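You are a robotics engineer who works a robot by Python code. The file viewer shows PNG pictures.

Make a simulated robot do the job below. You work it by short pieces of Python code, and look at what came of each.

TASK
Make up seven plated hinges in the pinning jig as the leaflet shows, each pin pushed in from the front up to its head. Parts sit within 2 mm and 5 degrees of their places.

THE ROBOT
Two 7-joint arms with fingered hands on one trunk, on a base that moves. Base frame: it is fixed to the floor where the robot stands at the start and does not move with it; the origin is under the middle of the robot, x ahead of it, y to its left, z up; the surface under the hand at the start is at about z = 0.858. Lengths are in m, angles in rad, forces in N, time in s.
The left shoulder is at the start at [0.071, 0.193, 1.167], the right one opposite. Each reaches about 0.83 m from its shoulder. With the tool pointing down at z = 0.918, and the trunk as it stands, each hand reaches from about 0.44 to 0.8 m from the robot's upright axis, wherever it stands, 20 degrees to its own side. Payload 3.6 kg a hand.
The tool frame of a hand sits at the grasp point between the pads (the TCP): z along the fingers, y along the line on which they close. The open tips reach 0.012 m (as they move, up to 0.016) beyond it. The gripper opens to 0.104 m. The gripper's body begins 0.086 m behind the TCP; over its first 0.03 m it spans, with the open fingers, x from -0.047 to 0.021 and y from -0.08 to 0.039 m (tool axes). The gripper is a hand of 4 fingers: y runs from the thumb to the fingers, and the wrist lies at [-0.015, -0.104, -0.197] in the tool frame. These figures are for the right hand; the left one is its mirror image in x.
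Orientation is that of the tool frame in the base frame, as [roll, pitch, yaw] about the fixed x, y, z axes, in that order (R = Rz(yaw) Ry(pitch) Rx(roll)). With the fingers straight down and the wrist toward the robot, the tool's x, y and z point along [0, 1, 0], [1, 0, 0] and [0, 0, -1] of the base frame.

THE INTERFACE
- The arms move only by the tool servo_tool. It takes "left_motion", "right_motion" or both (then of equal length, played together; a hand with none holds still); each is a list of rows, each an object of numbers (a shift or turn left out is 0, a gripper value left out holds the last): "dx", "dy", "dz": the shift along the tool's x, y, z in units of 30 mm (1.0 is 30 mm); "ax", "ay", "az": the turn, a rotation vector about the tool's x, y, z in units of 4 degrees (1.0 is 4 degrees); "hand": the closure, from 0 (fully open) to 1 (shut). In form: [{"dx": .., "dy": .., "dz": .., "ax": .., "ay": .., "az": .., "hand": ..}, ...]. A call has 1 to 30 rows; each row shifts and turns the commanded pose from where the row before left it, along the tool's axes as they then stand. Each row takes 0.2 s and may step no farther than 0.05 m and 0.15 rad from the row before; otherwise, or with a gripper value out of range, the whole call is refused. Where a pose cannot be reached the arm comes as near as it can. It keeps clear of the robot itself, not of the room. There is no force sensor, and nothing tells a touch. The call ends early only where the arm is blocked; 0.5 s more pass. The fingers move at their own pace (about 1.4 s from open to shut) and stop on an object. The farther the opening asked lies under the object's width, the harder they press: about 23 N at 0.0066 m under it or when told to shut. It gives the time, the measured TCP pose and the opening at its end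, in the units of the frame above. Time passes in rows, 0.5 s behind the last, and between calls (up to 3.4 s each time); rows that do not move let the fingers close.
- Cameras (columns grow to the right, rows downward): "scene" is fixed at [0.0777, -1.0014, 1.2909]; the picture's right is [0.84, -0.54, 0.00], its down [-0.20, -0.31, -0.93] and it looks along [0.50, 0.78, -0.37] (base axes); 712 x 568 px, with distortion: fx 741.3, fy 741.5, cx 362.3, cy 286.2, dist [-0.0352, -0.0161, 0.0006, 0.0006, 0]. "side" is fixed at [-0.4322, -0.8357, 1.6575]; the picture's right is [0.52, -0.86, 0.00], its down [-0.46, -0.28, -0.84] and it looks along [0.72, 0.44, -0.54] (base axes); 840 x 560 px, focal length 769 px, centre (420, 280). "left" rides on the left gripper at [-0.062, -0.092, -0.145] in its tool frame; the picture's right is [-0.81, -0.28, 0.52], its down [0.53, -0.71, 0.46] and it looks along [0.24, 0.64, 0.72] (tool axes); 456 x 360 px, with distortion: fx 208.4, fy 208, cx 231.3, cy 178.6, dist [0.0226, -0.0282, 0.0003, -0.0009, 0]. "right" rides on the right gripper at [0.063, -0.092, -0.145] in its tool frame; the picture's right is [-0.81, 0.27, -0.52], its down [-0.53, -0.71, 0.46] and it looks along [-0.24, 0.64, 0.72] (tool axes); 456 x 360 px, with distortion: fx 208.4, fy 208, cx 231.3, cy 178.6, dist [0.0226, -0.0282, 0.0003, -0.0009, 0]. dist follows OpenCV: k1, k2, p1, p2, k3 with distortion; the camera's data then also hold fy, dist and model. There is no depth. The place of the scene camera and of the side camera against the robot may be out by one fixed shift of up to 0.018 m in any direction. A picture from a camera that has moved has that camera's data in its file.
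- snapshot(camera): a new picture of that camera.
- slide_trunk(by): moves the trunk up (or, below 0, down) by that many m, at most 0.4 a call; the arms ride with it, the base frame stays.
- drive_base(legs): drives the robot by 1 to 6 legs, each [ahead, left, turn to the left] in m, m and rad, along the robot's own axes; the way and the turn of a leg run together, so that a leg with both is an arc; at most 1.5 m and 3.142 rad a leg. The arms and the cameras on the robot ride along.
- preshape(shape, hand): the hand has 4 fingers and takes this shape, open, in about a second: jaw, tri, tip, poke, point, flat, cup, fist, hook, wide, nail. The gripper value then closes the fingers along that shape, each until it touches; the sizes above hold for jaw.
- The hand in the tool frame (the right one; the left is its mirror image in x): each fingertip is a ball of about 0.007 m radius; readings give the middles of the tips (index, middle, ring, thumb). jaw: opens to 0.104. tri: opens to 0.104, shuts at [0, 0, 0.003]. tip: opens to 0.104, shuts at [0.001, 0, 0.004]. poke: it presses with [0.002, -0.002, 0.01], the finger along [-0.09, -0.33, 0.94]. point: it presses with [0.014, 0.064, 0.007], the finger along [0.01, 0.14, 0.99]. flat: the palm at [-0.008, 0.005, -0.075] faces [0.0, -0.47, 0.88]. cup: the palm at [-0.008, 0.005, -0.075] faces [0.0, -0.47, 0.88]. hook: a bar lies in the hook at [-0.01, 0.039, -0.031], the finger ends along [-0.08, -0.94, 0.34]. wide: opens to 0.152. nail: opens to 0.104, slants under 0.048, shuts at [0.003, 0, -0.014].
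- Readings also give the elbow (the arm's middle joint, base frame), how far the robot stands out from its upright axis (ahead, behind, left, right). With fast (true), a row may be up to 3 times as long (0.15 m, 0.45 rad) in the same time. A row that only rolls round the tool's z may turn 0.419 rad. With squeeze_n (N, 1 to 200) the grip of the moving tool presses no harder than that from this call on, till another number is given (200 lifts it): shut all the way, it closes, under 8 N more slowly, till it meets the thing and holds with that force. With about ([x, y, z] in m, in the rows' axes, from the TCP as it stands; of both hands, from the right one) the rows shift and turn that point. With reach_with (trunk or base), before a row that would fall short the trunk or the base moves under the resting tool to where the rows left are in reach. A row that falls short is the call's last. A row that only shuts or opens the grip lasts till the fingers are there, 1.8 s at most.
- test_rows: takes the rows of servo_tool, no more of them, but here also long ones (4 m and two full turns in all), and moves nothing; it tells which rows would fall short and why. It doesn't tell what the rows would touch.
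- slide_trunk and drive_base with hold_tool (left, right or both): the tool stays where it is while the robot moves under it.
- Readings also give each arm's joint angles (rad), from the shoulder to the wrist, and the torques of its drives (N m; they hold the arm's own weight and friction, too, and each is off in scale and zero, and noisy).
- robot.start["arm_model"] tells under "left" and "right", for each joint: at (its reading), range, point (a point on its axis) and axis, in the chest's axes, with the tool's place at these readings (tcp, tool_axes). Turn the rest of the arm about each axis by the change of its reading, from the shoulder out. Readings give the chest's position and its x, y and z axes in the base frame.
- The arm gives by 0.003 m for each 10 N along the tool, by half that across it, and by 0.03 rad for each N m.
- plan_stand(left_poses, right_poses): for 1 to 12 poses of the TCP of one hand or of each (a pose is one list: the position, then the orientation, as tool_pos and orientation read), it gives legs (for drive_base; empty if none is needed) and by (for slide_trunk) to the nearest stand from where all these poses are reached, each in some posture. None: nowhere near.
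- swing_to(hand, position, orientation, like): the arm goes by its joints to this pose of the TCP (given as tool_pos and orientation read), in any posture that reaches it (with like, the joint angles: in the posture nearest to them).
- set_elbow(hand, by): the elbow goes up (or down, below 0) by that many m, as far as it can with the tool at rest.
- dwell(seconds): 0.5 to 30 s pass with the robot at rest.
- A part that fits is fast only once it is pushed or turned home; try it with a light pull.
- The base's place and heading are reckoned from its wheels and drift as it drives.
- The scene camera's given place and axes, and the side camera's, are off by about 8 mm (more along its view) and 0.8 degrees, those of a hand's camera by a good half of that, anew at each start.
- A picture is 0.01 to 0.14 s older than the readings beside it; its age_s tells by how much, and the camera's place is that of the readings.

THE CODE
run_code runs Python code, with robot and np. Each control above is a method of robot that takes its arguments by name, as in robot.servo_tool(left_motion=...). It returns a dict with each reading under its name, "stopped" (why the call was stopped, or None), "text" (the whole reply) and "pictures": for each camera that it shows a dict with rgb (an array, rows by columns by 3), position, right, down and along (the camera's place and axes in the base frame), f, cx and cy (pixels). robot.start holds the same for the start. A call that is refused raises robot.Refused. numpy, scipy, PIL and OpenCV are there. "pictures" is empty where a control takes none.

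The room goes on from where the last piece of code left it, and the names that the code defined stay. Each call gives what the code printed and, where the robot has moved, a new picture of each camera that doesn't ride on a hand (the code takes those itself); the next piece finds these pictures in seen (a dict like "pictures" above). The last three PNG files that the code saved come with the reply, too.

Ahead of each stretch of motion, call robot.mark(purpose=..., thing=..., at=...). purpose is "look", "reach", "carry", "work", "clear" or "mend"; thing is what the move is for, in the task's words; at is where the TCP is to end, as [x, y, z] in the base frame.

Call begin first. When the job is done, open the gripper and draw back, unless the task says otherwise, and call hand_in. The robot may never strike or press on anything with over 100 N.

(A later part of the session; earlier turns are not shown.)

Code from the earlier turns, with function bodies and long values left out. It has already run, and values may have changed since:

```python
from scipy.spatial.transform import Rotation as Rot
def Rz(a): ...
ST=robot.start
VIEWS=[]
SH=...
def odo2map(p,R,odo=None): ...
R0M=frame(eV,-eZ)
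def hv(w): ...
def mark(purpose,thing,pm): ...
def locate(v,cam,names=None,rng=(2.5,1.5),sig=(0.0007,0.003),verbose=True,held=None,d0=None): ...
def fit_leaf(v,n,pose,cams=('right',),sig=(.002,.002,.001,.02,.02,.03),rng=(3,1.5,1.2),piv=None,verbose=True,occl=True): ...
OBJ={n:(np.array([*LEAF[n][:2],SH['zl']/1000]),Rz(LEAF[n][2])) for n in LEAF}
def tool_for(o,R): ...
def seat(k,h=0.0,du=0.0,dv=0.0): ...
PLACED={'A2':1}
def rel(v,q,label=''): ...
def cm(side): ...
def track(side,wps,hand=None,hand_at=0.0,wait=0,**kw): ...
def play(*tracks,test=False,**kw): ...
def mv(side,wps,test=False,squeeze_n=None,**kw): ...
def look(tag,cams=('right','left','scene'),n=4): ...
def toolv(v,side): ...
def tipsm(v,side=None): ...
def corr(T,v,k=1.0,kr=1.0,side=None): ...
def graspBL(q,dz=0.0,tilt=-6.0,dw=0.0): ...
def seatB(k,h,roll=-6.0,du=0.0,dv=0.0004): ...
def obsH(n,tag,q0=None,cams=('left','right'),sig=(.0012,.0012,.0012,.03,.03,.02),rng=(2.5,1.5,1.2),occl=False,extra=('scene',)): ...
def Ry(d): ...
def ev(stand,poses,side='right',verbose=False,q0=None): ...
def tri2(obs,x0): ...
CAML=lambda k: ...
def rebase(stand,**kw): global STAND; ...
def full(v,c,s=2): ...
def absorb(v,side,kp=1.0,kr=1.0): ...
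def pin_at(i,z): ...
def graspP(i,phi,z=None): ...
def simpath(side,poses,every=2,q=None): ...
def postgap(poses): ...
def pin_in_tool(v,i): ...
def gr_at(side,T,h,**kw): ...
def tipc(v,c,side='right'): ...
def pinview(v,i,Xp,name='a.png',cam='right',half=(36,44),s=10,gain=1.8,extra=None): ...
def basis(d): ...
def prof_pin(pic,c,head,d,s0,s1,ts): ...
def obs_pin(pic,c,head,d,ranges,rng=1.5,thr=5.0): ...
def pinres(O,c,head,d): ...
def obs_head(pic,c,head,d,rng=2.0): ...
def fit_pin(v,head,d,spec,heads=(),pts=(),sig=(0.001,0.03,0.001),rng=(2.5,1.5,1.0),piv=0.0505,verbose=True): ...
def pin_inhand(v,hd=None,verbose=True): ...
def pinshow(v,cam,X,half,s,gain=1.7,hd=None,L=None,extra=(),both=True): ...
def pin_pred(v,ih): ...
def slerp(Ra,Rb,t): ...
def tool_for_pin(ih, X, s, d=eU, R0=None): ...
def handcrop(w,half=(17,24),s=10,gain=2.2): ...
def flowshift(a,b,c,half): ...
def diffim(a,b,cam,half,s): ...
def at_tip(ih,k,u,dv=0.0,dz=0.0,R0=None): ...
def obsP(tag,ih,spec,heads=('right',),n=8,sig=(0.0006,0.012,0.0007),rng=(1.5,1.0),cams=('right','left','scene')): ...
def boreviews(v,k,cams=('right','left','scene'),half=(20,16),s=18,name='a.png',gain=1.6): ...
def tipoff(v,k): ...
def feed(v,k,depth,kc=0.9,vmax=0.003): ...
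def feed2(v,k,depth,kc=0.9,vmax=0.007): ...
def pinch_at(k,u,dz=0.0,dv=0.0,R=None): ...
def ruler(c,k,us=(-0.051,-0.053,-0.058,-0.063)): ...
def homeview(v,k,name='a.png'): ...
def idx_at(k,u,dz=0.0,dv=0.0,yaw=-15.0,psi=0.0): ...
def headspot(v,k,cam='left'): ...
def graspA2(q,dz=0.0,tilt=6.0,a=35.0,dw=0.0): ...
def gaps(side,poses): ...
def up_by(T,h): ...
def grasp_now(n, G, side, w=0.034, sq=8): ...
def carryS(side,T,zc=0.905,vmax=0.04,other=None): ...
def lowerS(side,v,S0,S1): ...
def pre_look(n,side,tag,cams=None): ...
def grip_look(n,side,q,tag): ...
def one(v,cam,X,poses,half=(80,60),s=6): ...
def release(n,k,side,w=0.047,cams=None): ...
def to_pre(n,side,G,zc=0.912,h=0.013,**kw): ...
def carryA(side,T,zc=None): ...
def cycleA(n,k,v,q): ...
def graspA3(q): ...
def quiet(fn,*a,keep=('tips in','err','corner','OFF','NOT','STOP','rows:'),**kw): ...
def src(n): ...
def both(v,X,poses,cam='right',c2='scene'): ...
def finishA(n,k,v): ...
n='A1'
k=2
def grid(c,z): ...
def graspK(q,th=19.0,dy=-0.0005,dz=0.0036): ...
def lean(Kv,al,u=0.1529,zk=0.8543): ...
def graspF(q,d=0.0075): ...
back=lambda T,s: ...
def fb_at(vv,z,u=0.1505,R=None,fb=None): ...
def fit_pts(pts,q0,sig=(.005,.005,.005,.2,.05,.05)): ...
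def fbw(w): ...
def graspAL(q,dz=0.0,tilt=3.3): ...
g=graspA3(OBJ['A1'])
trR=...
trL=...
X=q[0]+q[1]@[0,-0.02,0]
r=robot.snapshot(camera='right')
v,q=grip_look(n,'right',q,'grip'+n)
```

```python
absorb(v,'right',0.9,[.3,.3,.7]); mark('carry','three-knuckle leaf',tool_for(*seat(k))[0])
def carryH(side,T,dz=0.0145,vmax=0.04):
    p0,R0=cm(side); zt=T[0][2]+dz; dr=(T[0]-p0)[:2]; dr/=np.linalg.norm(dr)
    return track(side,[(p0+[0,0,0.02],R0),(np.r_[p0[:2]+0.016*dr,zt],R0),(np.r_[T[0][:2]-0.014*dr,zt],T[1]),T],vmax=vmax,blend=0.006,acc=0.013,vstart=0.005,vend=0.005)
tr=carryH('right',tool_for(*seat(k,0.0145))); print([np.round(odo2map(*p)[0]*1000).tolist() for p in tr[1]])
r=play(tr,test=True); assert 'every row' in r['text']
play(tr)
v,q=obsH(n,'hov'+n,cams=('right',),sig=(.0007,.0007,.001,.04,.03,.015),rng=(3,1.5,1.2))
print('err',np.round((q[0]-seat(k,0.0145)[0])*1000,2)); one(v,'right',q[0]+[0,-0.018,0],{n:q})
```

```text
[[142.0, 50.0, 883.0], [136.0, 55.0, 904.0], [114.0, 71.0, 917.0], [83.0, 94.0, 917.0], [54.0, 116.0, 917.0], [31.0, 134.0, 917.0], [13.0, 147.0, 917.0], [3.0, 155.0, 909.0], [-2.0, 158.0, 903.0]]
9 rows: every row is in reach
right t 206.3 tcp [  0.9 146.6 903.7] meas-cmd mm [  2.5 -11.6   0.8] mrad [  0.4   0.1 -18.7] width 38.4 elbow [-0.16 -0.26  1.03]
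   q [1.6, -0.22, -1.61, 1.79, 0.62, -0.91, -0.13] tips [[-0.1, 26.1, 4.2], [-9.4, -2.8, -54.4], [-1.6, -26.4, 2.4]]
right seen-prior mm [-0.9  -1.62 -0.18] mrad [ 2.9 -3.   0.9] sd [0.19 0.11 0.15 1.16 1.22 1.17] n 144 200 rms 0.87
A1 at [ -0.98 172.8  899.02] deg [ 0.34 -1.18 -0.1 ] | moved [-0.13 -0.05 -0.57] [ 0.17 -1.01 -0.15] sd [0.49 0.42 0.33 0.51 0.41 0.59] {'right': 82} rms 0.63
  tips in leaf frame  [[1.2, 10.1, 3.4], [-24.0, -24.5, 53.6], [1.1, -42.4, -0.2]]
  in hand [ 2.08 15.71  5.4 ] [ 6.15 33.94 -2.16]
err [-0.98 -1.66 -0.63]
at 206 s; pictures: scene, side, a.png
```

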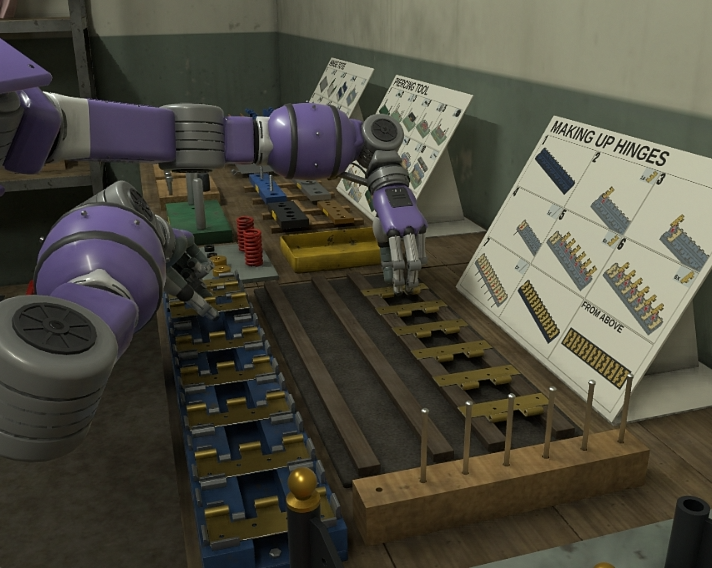

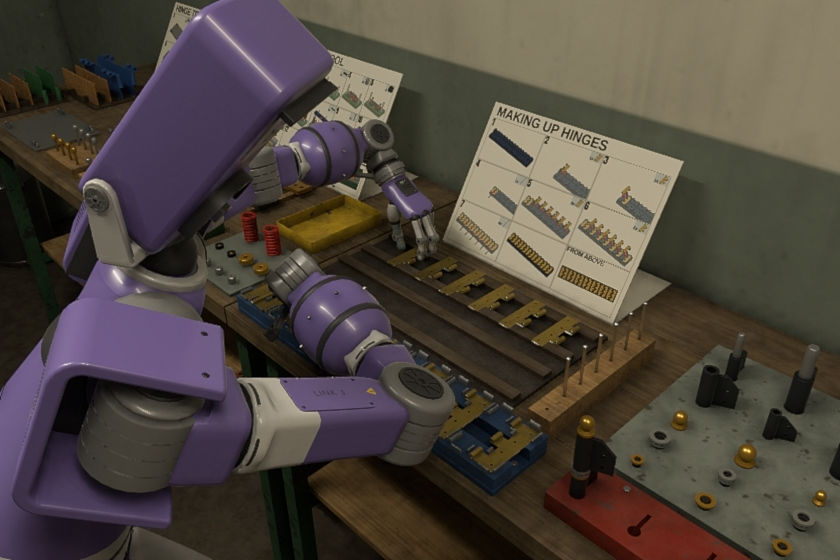

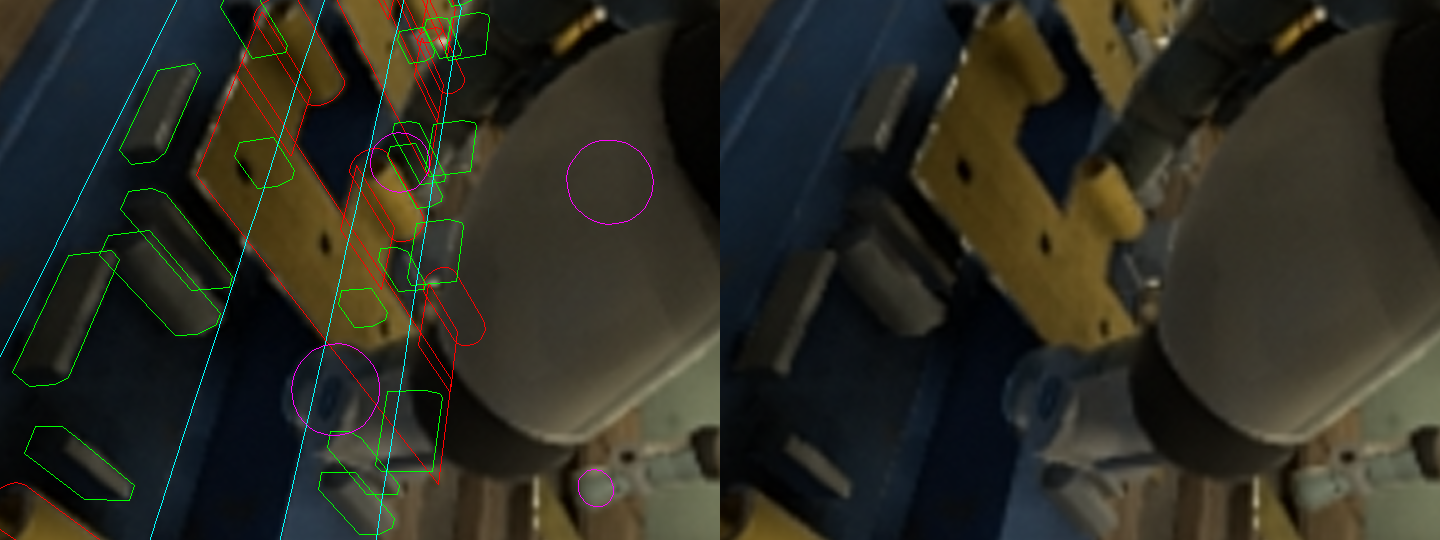

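```python
v,q,ok=finishA(n,k,v); print(ok,PLACED)
```

```text
right t 207.4 tcp [  1.2 149.5 890.5] meas-cmd mm [  1.7 -10.3   1.4] mrad [  3.4  -4.3 -19.3] width 38.6 elbow [-0.17 -0.25  1.02]
   q [1.55, -0.23, -1.61, 1.75, 0.62, -0.9, -0.18] tips [[0.1, 23.3, 4.0], [-7.9, -3.0, -53.7], [-1.6, -26.4, 2.4]]
right seen-prior mm [-0.78 -0.99 -0.47] mrad [ 5.6 -2.5 -0.9] sd [0.21 0.12 0.15 1.19 1.13 1.25] n 155 193 rms 0.90
A1 at [  0.43 175.04 884.99] deg [-0.22 -0.25 -0.04] | moved [ 0.3  -0.07  0.22] [-0.38 -0.28  0.07] sd [0.52 0.43 0.35 0.6  0.56 0.66] {'right': 46} rms 0.78
  tips in leaf frame  [[0.7, 7.4, 3.0], [-24.9, -24.9, 52.0], [0.9, -42.3, -0.6]]
  in hand [ 1.79 15.65  5.48] [ 6.48 33.66 -2.35]
corner heights [-0.3 -0.2  0.1  0.2]
right t 208.7 tcp [  1.2 149.7 890.2] meas-cmd mm [  1.6 -10.1   1.1] mrad [  3.4  -4.3 -19.3] width 46.5 elbow [-0.17 -0.25  1.02]
   q [1.55, -0.23, -1.61, 1.75, 0.62, -0.9, -0.18] tips [[0.5, 30.0, 4.5], [-8.2, -4.0, -48.3], [0.2, -30.9, 2.8]]
A1 at [ -0.06 174.6  885.18] deg [-0.69 -0.22  0.  ] | moved [-0.06  0.13  0.07] [-0.69 -0.22  0.  ] sd [0.32 0.29 0.25 0.53 0.48 0.33] {'right': 53} rms 0.68
plate corners over the rails [-0.   0.3  0.4  0.7]
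True {'A2': 1, 'B1': 1, 'A7': 7, 'A6': 6, 'A5': 5, 'A4': 4, 'A3': 3, 'A1': 2}
at 209 s; pictures: scene, side, a.png
```

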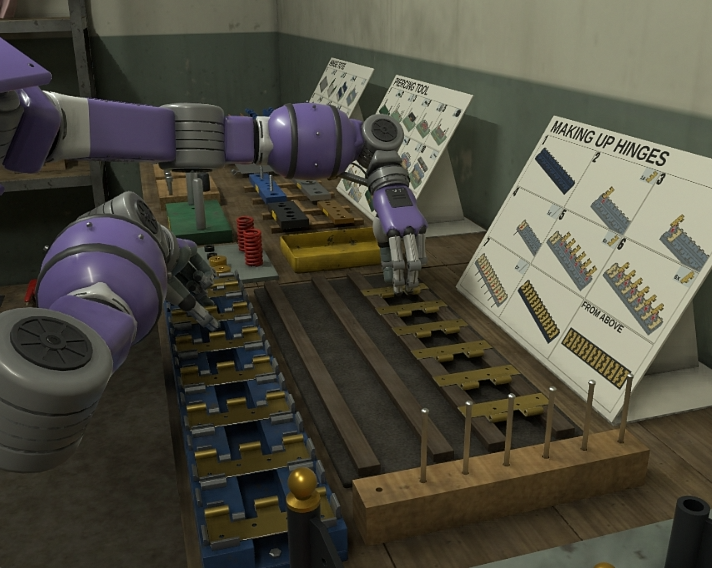

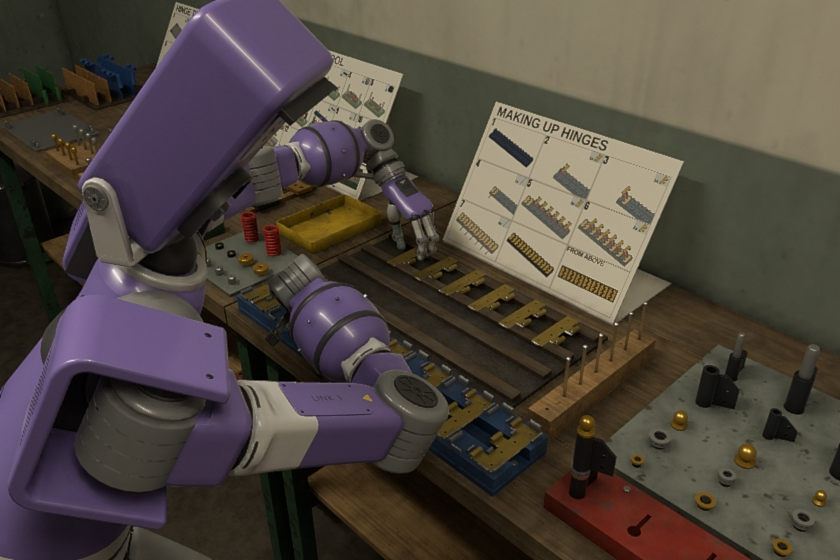

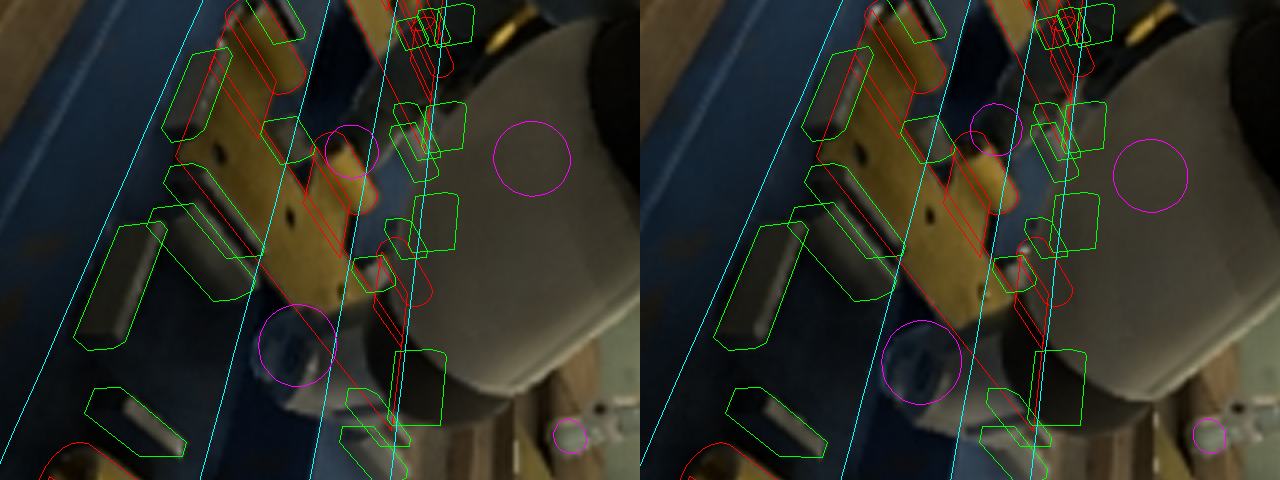

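```python
pr,Rr_=cm('right'); PARKR=(np.array([-0.20,-0.47,0.99]),Rz(np.radians(-15))@Ry(-33)@R0M)
mark('clear','three-knuckle leaf',PARKR[0])
trR=track('right',[(pr+[0,0,0.035],Rr_),(np.array([-0.02,-0.05,0.96]),Rr_),(np.array([-0.085,-0.27,0.995]),slerp(Rr_,PARKR[1],0.5)),PARKR],vmax=0.047,acc=0.014,blend=0.012,vstart=0.005,vend=0.008)
print(gaps('right',trR[1])); simpath('right',trR[1],every=4); r=play(trR,test=True); assert 'every row' in r['text']
play(trR)
HS='left'; n='B2'; k=2
v,q=pre_look(n,'left','preB2',cams=('left','scene')); print(tipsm(v))
X=q[0]+q[1]@[0,0.018,0]; both(v,X,{n:q},cam='left')
```

```text
{'post': 116, 'pins': 202}
0 tcp [  0 160 901] wrist [ -98   38 1060] elbow [-166 -243 1020] m 0.14 e 0.0000 [ 1.56 -0.26 -1.59  1.74  0.65 -0.92 -0.21]
4 tcp [-13  30 946] wrist [-110  -92 1106] elbow [-198 -364 1048] m 0.43 e 0.0000 [ 1.68  0.13 -1.46  2.08  0.89 -0.94 -0.31]
8 tcp [ -48 -145  975] wrist [-151 -257 1138] elbow [-324 -486 1089] m 0.21 e 0.0000 [ 1.74  0.71 -1.32  2.31  1.31 -0.85 -0.64]
12 tcp [-110 -313  994] wrist [-221 -407 1162] elbow [-488 -513 1129] m 0.22 e 0.0000 [ 1.68  1.26 -1.14  2.29  1.86 -0.88 -1.24]
16 tcp [-185 -443  991] wrist [-302 -522 1163] elbow [-587 -483 1170] m 0.41 e 0.0000 [ 1.56  1.61 -1.08  2.1   2.25 -0.97 -1.79]
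18 tcp [-200 -470  990] wrist [-318 -546 1163] elbow [-597 -477 1176] m 0.48 e 0.0000 [ 1.56  1.66 -1.1   2.03  2.3  -1.01 -1.88]
19 rows: every row is in reach
right t 213.0 tcp [-211.  -476.4  988.3] meas-cmd mm [-11.   -6.4  -1.7] mrad [  4.2  -5.  -21. ] width 46.7 elbow [-0.61 -0.47  1.17]
   q [1.63, 1.7, -1.18, 2.04, 2.33, -1.01, -1.92] tips [[0.5, 30.0, 4.5], [-9.4, -4.4, -46.5], [0.2, -30.9, 2.8]]
left seen-prior mm [-1.12 -0.32 -2.85] mrad [-2.4 -3.7  3.4] sd [0.15 0.23 0.34 1.29 1.36 1.06] n 69 404 rms 1.01
B2 at [280.9  186.86 869.11] deg [ 0.02 -0.01 -0.07] | moved [ 0.02 -0.   -0.03] [ 0.02 -0.01 -0.09] sd [0.12 0.17 0.19 0.11 0.11 0.23] {'left': 134} rms 0.82
  tips in leaf frame  [[-9.9, -15.7, 15.5], [8.5, -15.7, 15.8], [-0.9, 49.1, 10.1]]
[[271.0, 171.2, 884.6], [289.4, 171.1, 884.9], [280.1, 236.0, 879.2]]
at 213 s; pictures: scene, side, a.png
```

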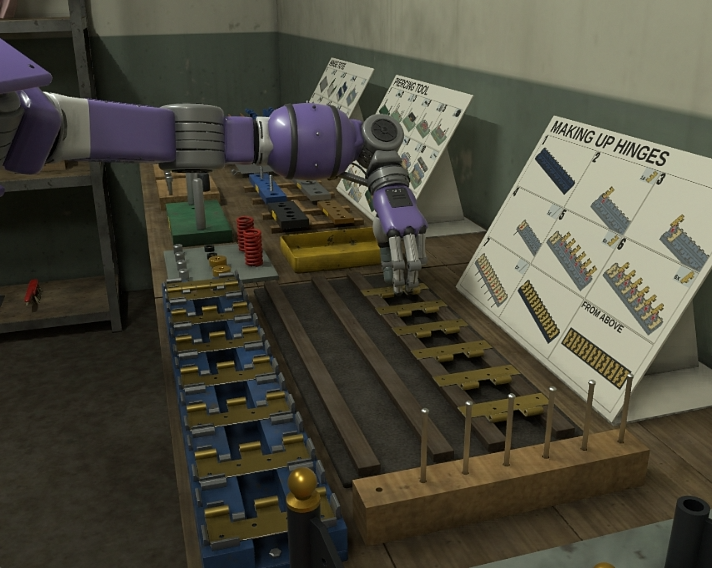

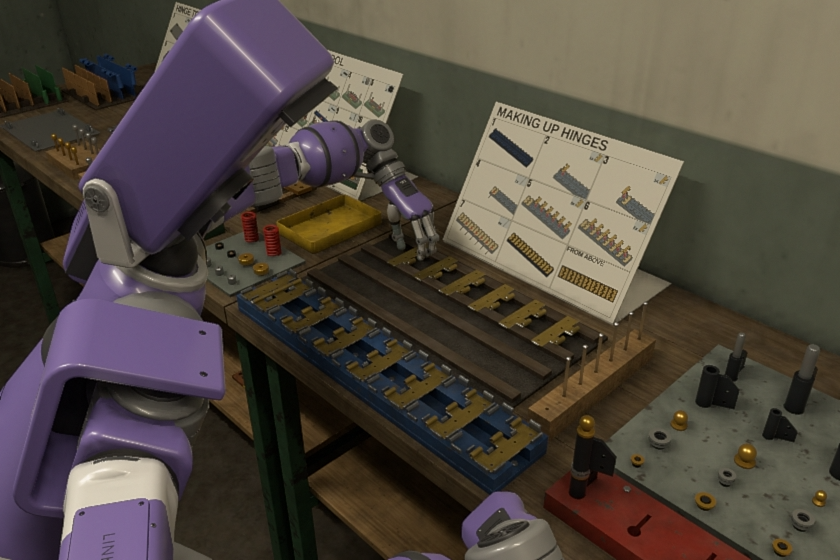

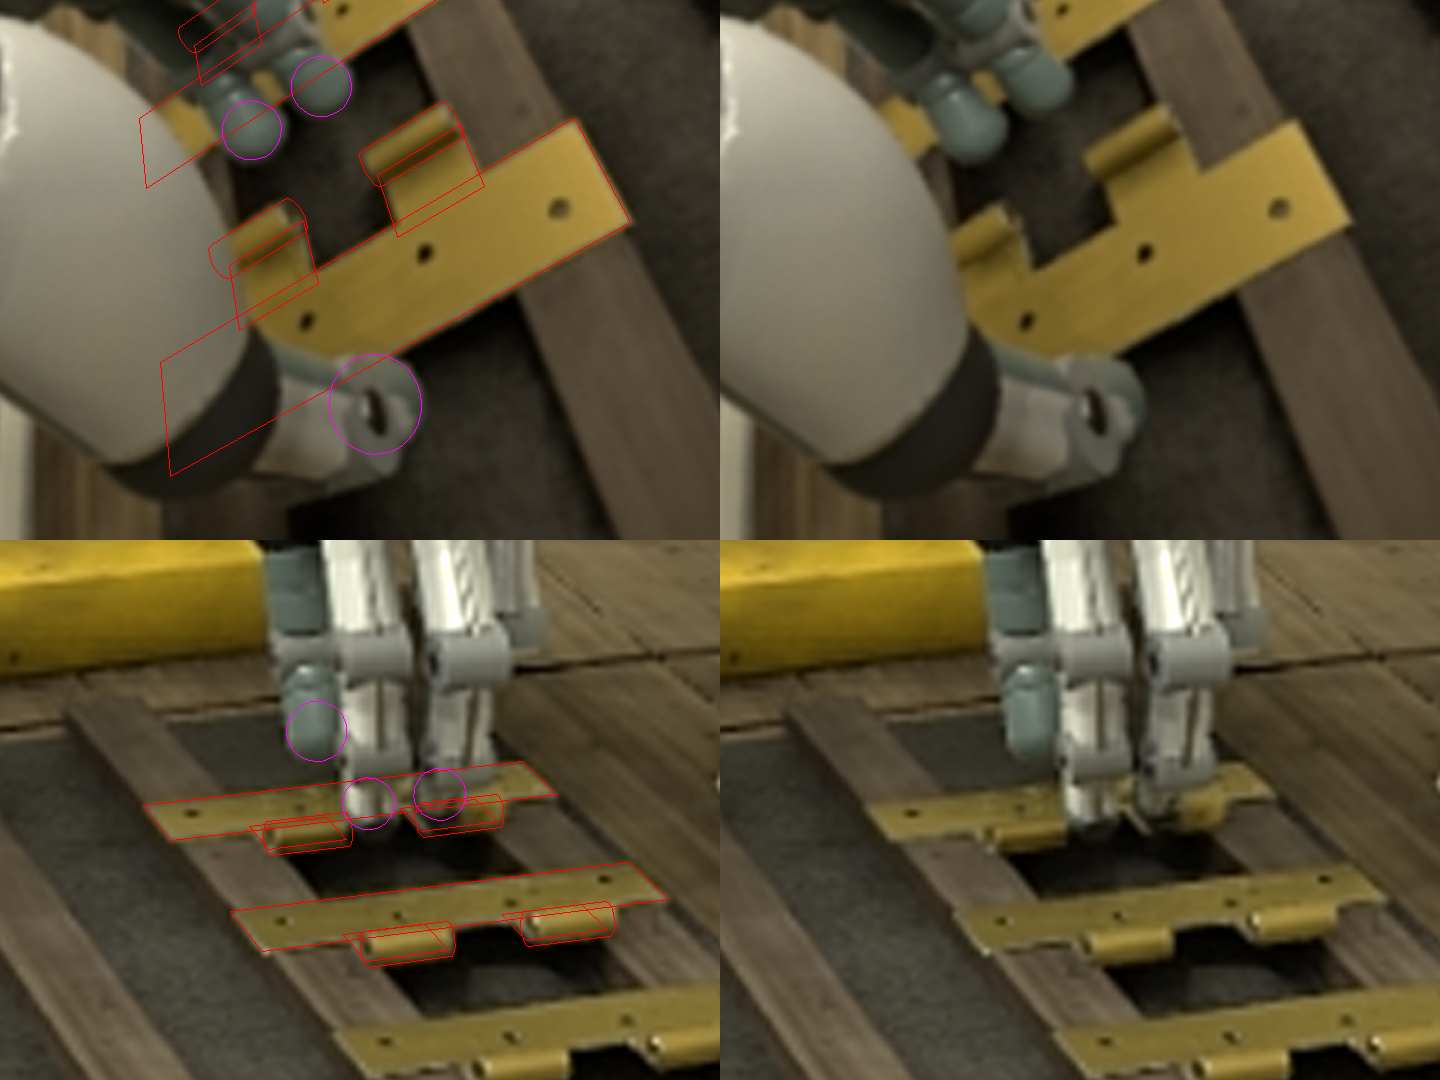

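```python
keepOBJ=dict(OBJ)
for vv in VIEWS:
    if vv['tag'] in('hoverB1L','lowB1L'):
        p,R=toolv(vv,'left'); G0=graspBL((np.zeros(3),np.eye(3)),dz=0.0004); Rl=R@G0[1].T; q0=(p-Rl@G0[0],Rl)
        qq=fit_leaf(vv,'B1',q0,('left','right'),sig=(.002,.002,.002,.04,.04,.02),rng=(3,2,1.2),occl=False); rel(vv,qq,vv['tag']); print(tipsm(vv,'left'))
print([vv['tag'] for vv in VIEWS])
```

```text
B1 at [  0.29 261.52 898.2 ] deg [-5.68  0.76 -0.2 ] | moved [0.53 0.17 0.79] [ 0.02  0.84 -0.78] sd [0.12 0.2  0.21 0.58 0.35 0.31] {'left': 100, 'right': 47} rms 1.15
  tips in leaf frame hoverB1L [[-9.2, -9.3, 3.6], [8.6, -9.1, 2.5], [-1.2, 42.9, -1.8]]
[[-8.9, 252.7, 902.8], [8.9, 252.7, 901.5], [-0.8, 304.0, 892.2]]
B1 at [ -0.29 262.53 890.54] deg [-4.47  1.41  0.23] | moved [0.67 0.42 1.73] [ 1.52  2.24 -0.75] sd [0.13 0.21 0.22 0.57 0.35 0.31] {'left': 114, 'right': 42} rms 1.17
  tips in leaf frame lowB1L [[-9.5, -9.4, 3.1], [8.3, -9.2, 2.6], [-1.2, 42.6, -3.4]]
[[-9.7, 253.4, 894.6], [8.1, 253.6, 893.6], [-1.8, 304.7, 883.9]]
['start', 'nail', 'base', 'park', 'hoverA1', 'preA1', 'atA1', 'gripA1', 'hovJ1', 'preA2', 'gripA2', 'liftA2', 'liftA2b', 'hovJ1', 'inJ1', 'preB1', 'gripB1', 'liftB1', 'liftB1b', 'atB1', 'gripB1', 'liftB1', 'preB1', 'gripB1', 'liftB1', 'liftB1c', 'hovJ1B', 'afterdrop', 'atB1m', 'gripB1m', 'hovB1m', 'nailB1', 'ctx2', 'preB1L', 'gripB1L', 'hoverB1L', 'lowB1L', 'relB1L', 'Q1', 'prePin1', 'atPin1', 'gripPin1', 'liftPin1', 'chkPin1', 'chk2Pin1', 'pressPin1', 'upPin1', 'dwellPin1', 'hovPin1', 'entPin1', 'inPin1', 'behindPin1', 'pushPin1', 'pushPin1b', 'idxPin1', 'homePin1', 'A1look', 'preA7', 'gripA7', 'liftA7', 'hovA7', 'lowA7', 'relA7', 'preA6', 'gripA6', 'hovA6', 'lowA6', 'relA6', 'preA5', 'gripA5', 'hovA5', 'lowA5', 'relA5', 'preA4', 'gripA4', 'hovA4',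 'lowA4', 'relA4', 'preA3', 'gripA3', 'hovA3', 'A1look2', 'slipA3', 'preA3m', 'gripA3m', 'hovA3', 'lowA3', 'relA3', 'planA1', 'preA1', 'gripA1', 'pushA1', 'standB', 'preScoop', 'scoop', 'pinchF', 'liftF', 'laidF', 'preA1L', 'gripA1L', 'slidA1', 'offA1', 'parkR', 'preA1R', 'preA1R2', 'preA1R3', 'gripA1', 'hovA1', 'lowA1', 'relA1', 'preB2']
at 213 s; pictures: none, as the robot has not moved
```

```python
absorb(v,'left',0.9,[.3,.3,.7]); OBJ[n]=(np.r_[q[0][:2],SH['zl']/1000],Rz(Rot.from_matrix(q[1]).as_rotvec()[2]))
G=graspBL(OBJ[n],dz=0.0004); mark('reach','two-knuckle leaf',G[0])
mv('left',[G],vmax=0.006,vstart=0.004,vend=0.003,hand=hv(0.0465),hand_at=-1)
v,q=pre_look(n,'left','atB2')
T=(np.array(tipsm(v))/1000-q[0])@q[1]*1000; X=q[0]+q[1]@[0,0.018,0]; one(v,'left',X,{n:q})
```

```text
left t 214.0 tcp [284.4 186.4 874.2] meas-cmd mm [  3.5 -17.2   0. ] mrad [ -4.9   2.4 -24.6] width 46.2 elbow [0.02 0.28 1.09]
   q [1.5, 1.11, -0.88, 0.66, 2.05, -1.52, -1.64] tips [[-9.0, 31.1, 4.3], [8.7, 29.8, 3.9], [0.7, -30.8, 3.0]]
left seen-prior mm [ 0.5  -0.32  0.79] mrad [-0.3  3.7 -4.2] sd [0.14 0.28 0.39 1.47 1.74 1.29] n 25 394 rms 1.01
B2 at [280.83 186.89 869.11] deg [ 0.01 -0.01 -0.08] | moved [-0.07  0.04 -0.03] [ 0.01 -0.01 -0.  ] sd [0.12 0.17 0.18 0.11 0.11 0.23] {'left': 139} rms 1.07
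  tips in leaf frame  [[-8.6, -14.9, 4.9], [9.2, -13.7, 5.0], [1.4, 46.8, -0.4]]
at 214 s; pictures: scene, side, a.png
```

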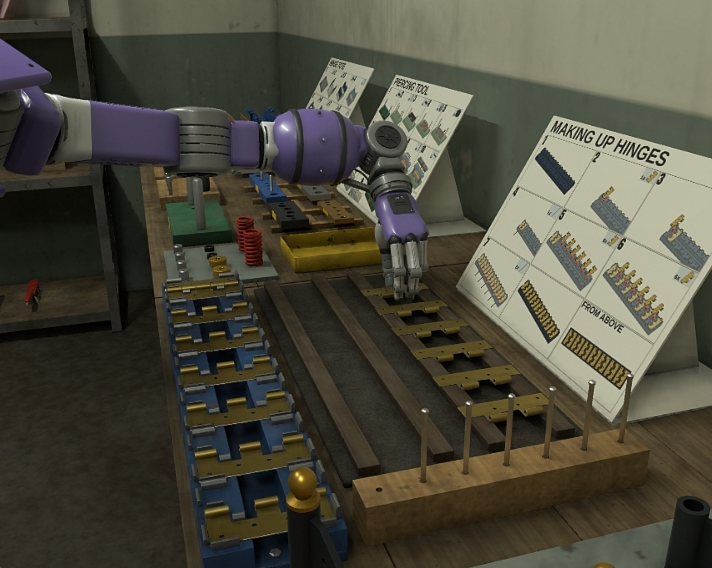

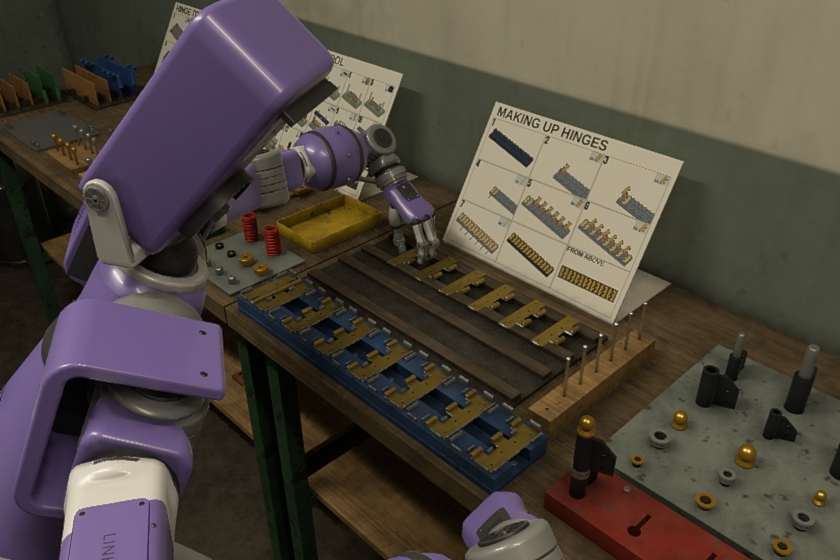

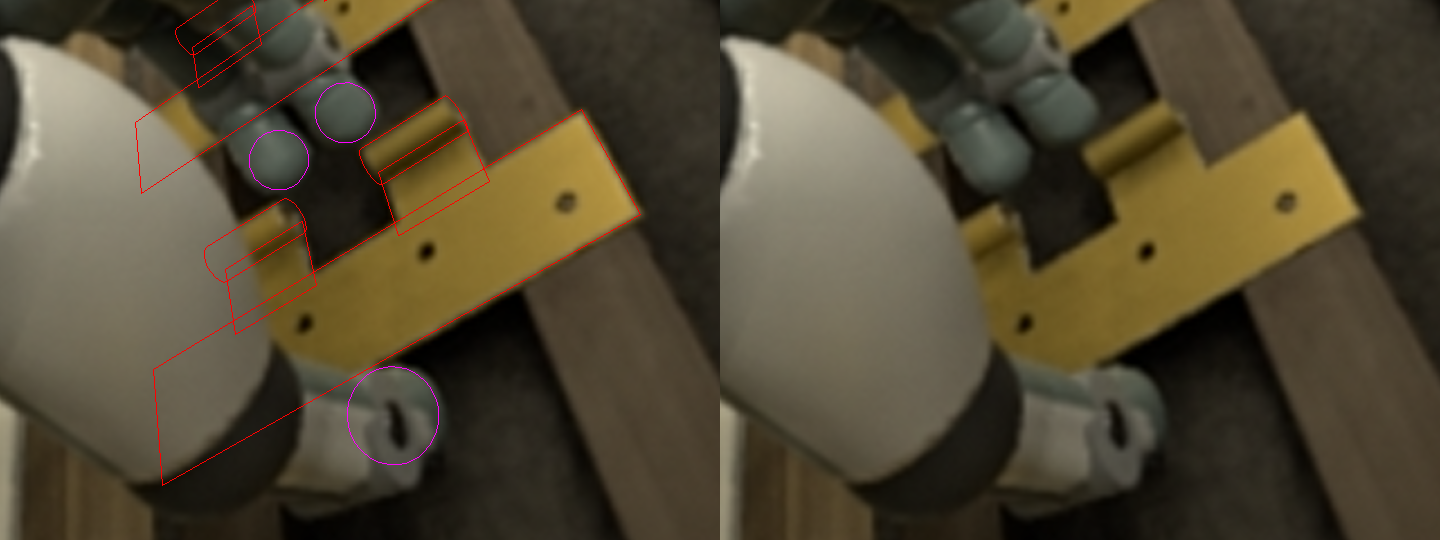

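```python
gr_at('left',corr(graspBL(q,dz=0.0001),v,1.0,0.0),hv(0.034),squeeze_n=8)
v,q=grip_look(n,'left',q,'grip'+n); one(v,'left',q[0]+[0,0.018,0],{n:q})
```

```text
left t 215.3 tcp [283.2 187.8 872.3] meas-cmd mm [  2.9 -16.2  -0.8] mrad [ -5.1   2.6 -23.5] width 37.9 elbow [0.02 0.29 1.09]
   q [1.5, 1.12, -0.88, 0.66, 2.05, -1.52, -1.64] tips [[-8.5, 26.1, 4.1], [7.5, 26.2, 4.1], [-0.3, -25.4, 3.5]]
left seen-prior mm [0.06 0.76 0.51] mrad [-2.1  3.9 -1.4] sd [0.29 0.48 0.48 1.61 2.09 1.94] n 22 276 rms 0.93
B2 at [280.63 187.41 869.18] deg [-0.03 -0.08  0.55] | moved [-0.42  0.52  0.05] [-0.04 -0.07  0.63] sd [0.15 0.31 0.39 0.49 0.4  0.35] {'left': 132} rms 0.81
  tips in leaf frame  [[-8.9, -8.9, 3.1], [7.1, -9.2, 3.0], [-0.0, 42.3, -1.8]]
  in hand [ 0.28 16.79  6.18] [ 6.08  0.33 -0.69]
at 215 s; pictures: scene, side, a.png
```

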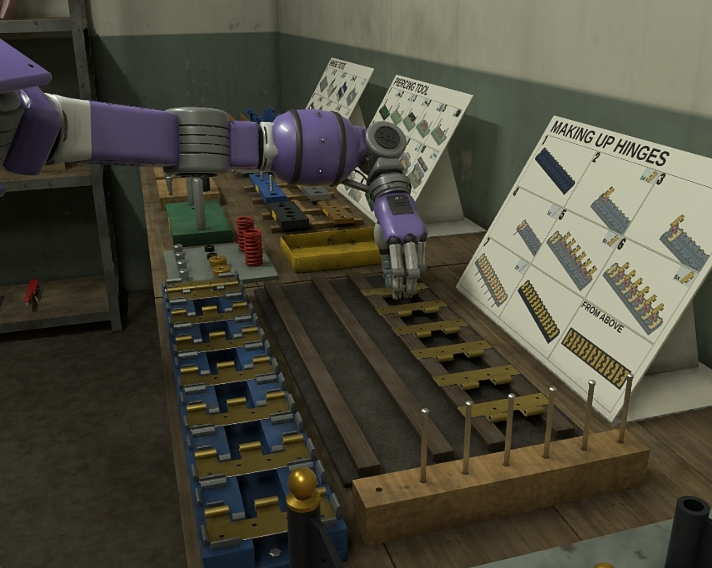

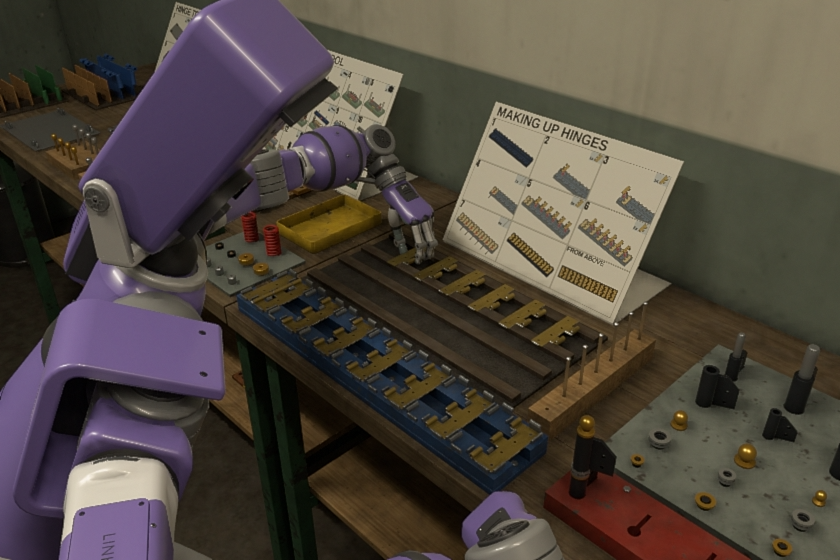

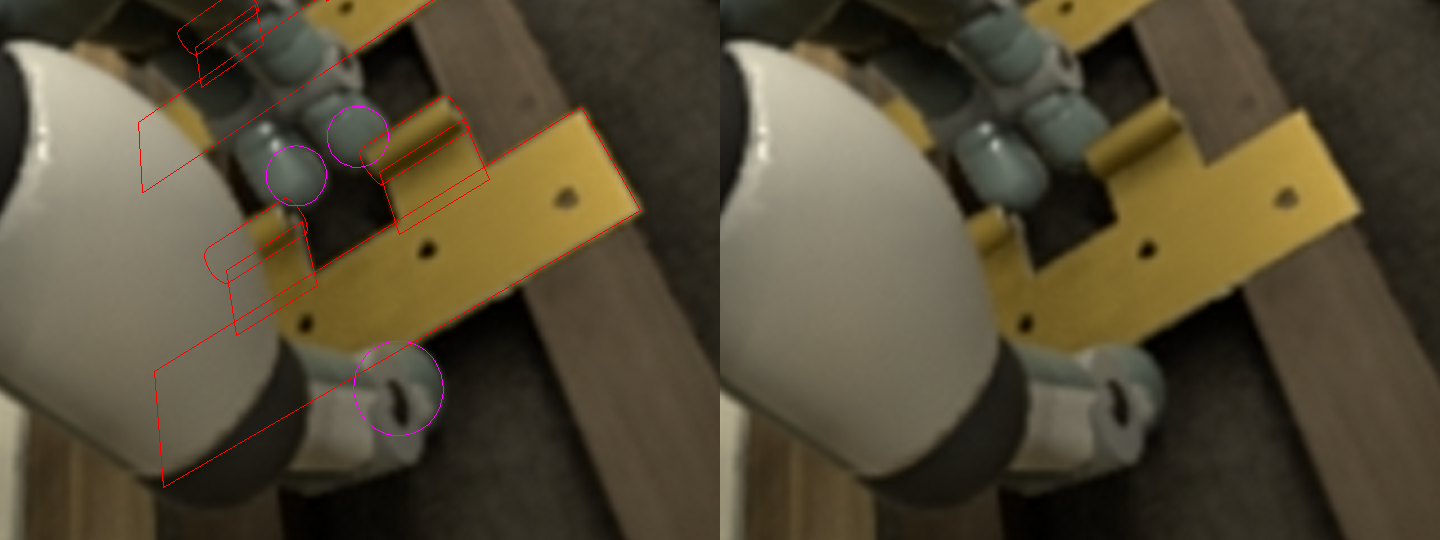

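```python
absorb(v,'left',0.8,[.2,.2,.5]); ROLL=1.2
S=lambda k,h:seatB(k,h,roll=ROLL,dv=0.0002)
mark('carry','two-knuckle leaf',tool_for(*S(k,0.0055))[0])
tr=carryH('left',tool_for(*S(k,0.0150)),dz=0.0135,vmax=0.045); print([np.round(odo2map(*p)[0]*1000).tolist() for p in tr[1]])
r=play(tr,test=True); assert 'every row' in r['text']
play(tr)
v,q=obsH(n,'hov'+n,cams=('left',),sig=(.0007,.0007,.001,.04,.03,.015),rng=(3,1.5,1.2))
print('err',np.round((q[0]-S(k,0.0150)[0])*1000,2)); both(v,q[0]+[0,0.012,0],{n:q},cam='left')
```

```text
[[280.0, 205.0, 884.0], [272.0, 204.0, 906.0], [243.0, 203.0, 918.0], [199.0, 201.0, 918.0], [155.0, 199.0, 918.0], [112.0, 197.0, 918.0], [74.0, 195.0, 918.0], [43.0, 194.0, 918.0], [20.0, 193.0, 918.0], [6.0, 192.0, 911.0], [-0.0, 192.0, 905.0]]
11 rows: every row is in reach
left t 218.0 tcp [  3.2 180.8 905.5] meas-cmd mm [  3.3 -11.1   0.7] mrad [ -3.6  -4.9 -25.6] width 37.9 elbow [-0.18  0.42  1.26]
   q [1.32, 2.11, -1.4, 2.19, 2.56, -0.74, -1.63] tips [[-8.5, 26.1, 4.1], [9.5, 24.2, 2.9], [-0.9, -26.5, 3.1]]
left seen-prior mm [ 0.27 -1.46  0.71] mrad [-0.7 -1.6 -3.1] sd [0.09 0.07 0.18 0.89 1.66 0.69] n 215 465 rms 1.28
B2 at [  0.76 173.81 901.37] deg [-0.07 -0.13  0.65] | moved [0.25 0.61 0.06] [-1.23 -0.04  0.83] sd [0.18 0.43 0.61 0.88 0.91 0.5 ] {'left': 91} rms 1.03
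  tips in leaf frame  [[-9.6, -9.5, 2.4], [8.5, -7.9, 3.4], [-0.6, 42.8, -1.1]]
  in hand [ 0.81 16.22  5.64] [ 4.85  0.41 -1.51]
err [ 0.76 -0.86  1.22]
at 218 s; pictures: scene, side, a.png
```

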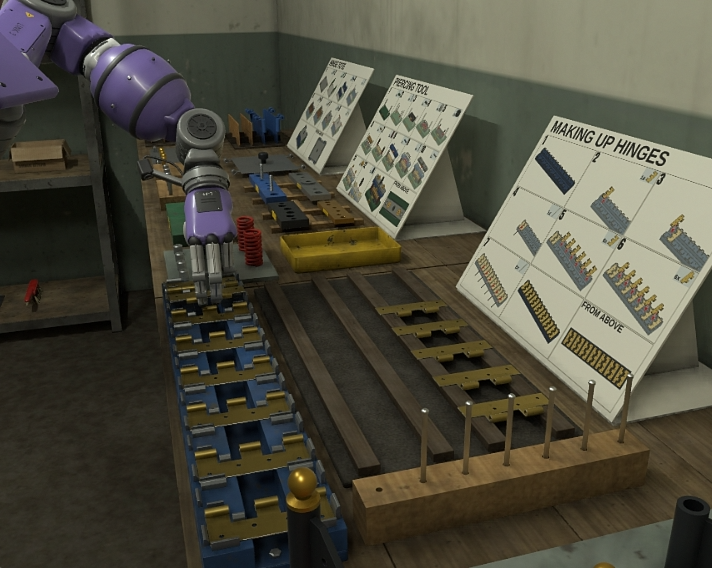

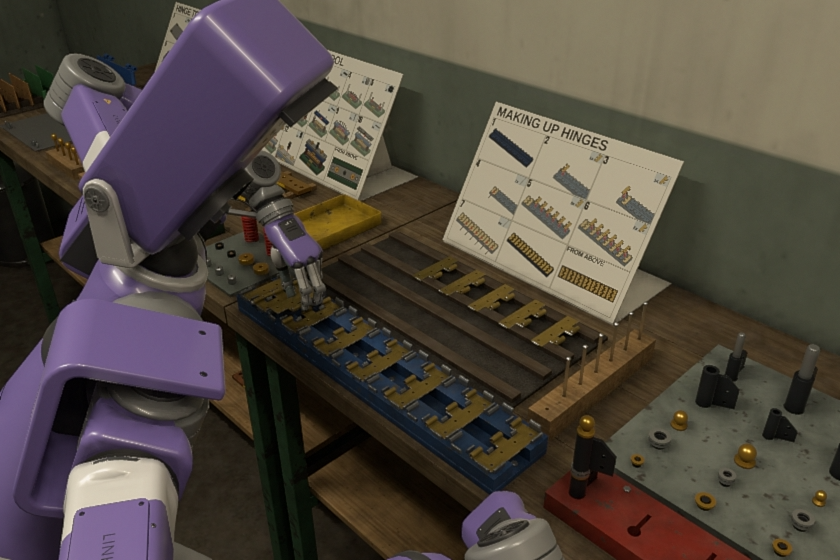

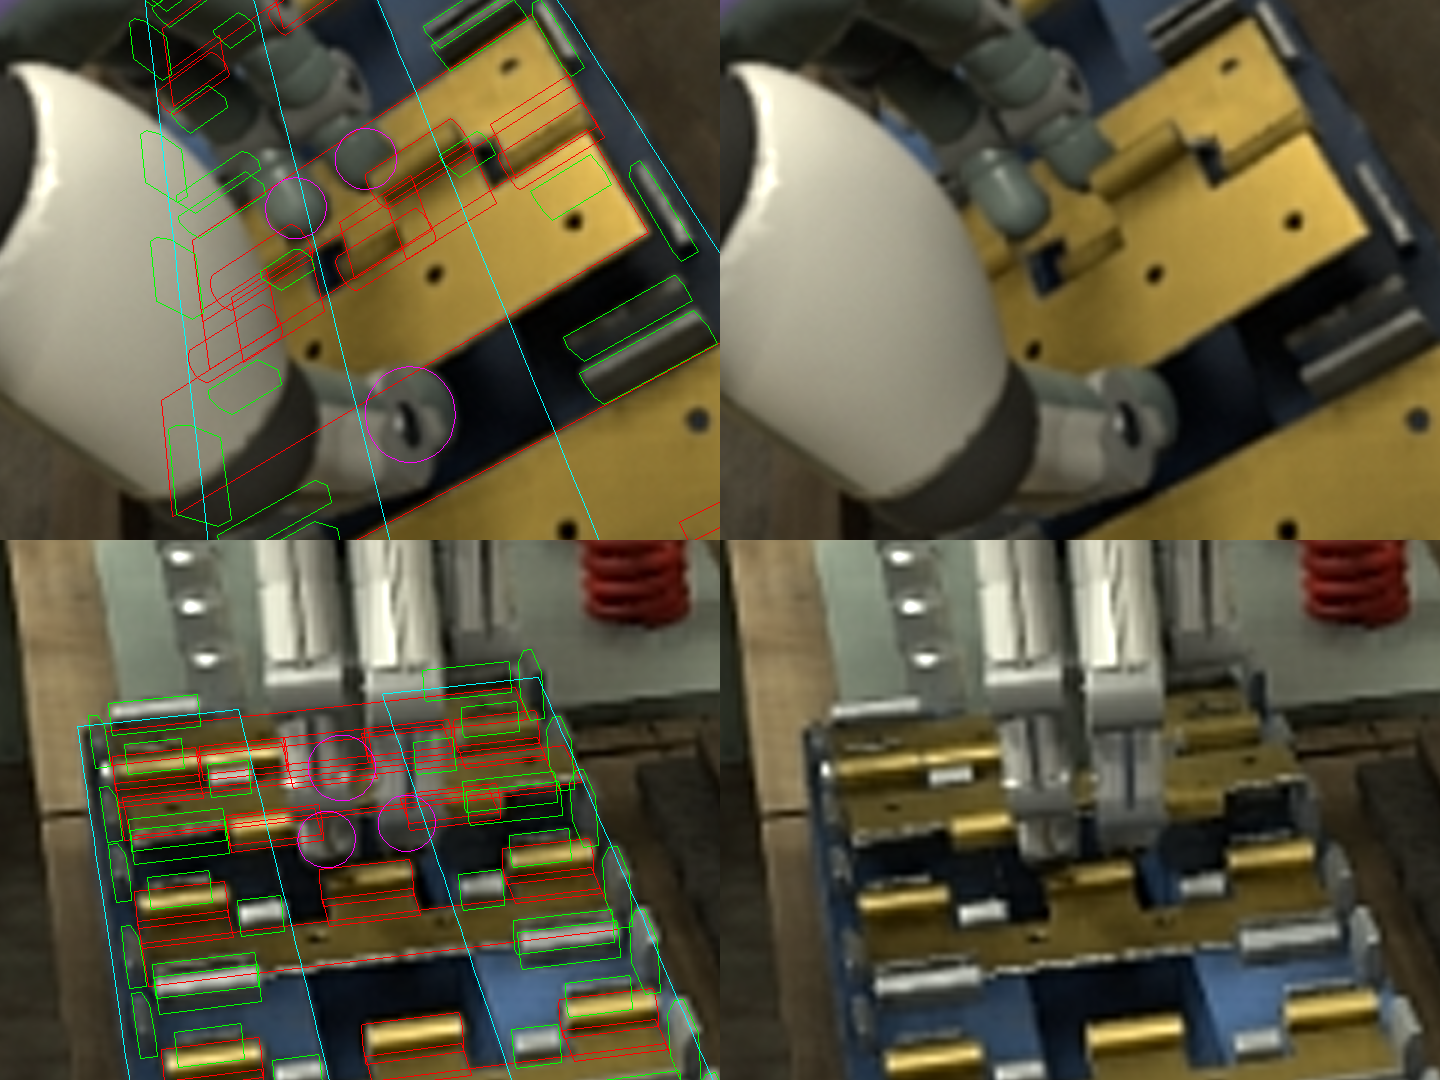

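```python
S=lambda k,h:seatB(k,h,roll=ROLL,du=0.0001,dv=0.0001)
absorb(v,'left',1.0,[.5,.5,.8])
mv('left',[tool_for(*S(k,0.0128)),tool_for(*S(k,0.0095))],vmax=0.003,blend=0.001,vend=0.002,vstart=0.003)
v,q=obsH(n,'mid'+n,cams=('left',),sig=(.0007,.0007,.0007,.02,.02,.015),rng=(2,1.5,1.2))
print('err',np.round((q[0]-S(k,0.0095)[0])*1000,2)); both(v,q[0]+[0,0.012,0],{n:q},cam='left')
```

```text
left t 218.9 tcp [  2.5 181.5 898.2] meas-cmd mm [ 2.7 -9.7 -1. ] mrad [ -7.   -0.9 -21.3] width 37.6 elbow [-0.18  0.42  1.26]
   q [1.3, 2.1, -1.4, 2.19, 2.53, -0.72, -1.62] tips [[-8.5, 26.1, 4.1], [9.5, 24.2, 2.9], [0.0, -25.6, 3.2]]
left seen-prior mm [-0.51 -0.37 -1.68] mrad [-4.1  1.   1. ] sd [0.08 0.07 0.17 0.86 2.35 0.66] n 261 415 rms 1.39
B2 at [ -0.14 174.28 893.47] deg [ 0.48 -0.67  0.02] | moved [0.28 0.1  0.26] [-0.48 -0.73 -0.05] sd [0.16 0.35 0.5  0.65 0.72 0.46] {'left': 114} rms 1.06
  tips in leaf frame  [[-9.7, -9.6, 2.0], [8.3, -8.1, 2.7], [0.0, 41.8, -1.2]]
  in hand [ 1.07 16.14  5.2 ] [ 4.37  1.14 -1.45]
err [-0.24 -0.29 -1.19]
at 219 s; pictures: scene, side, a.png
```

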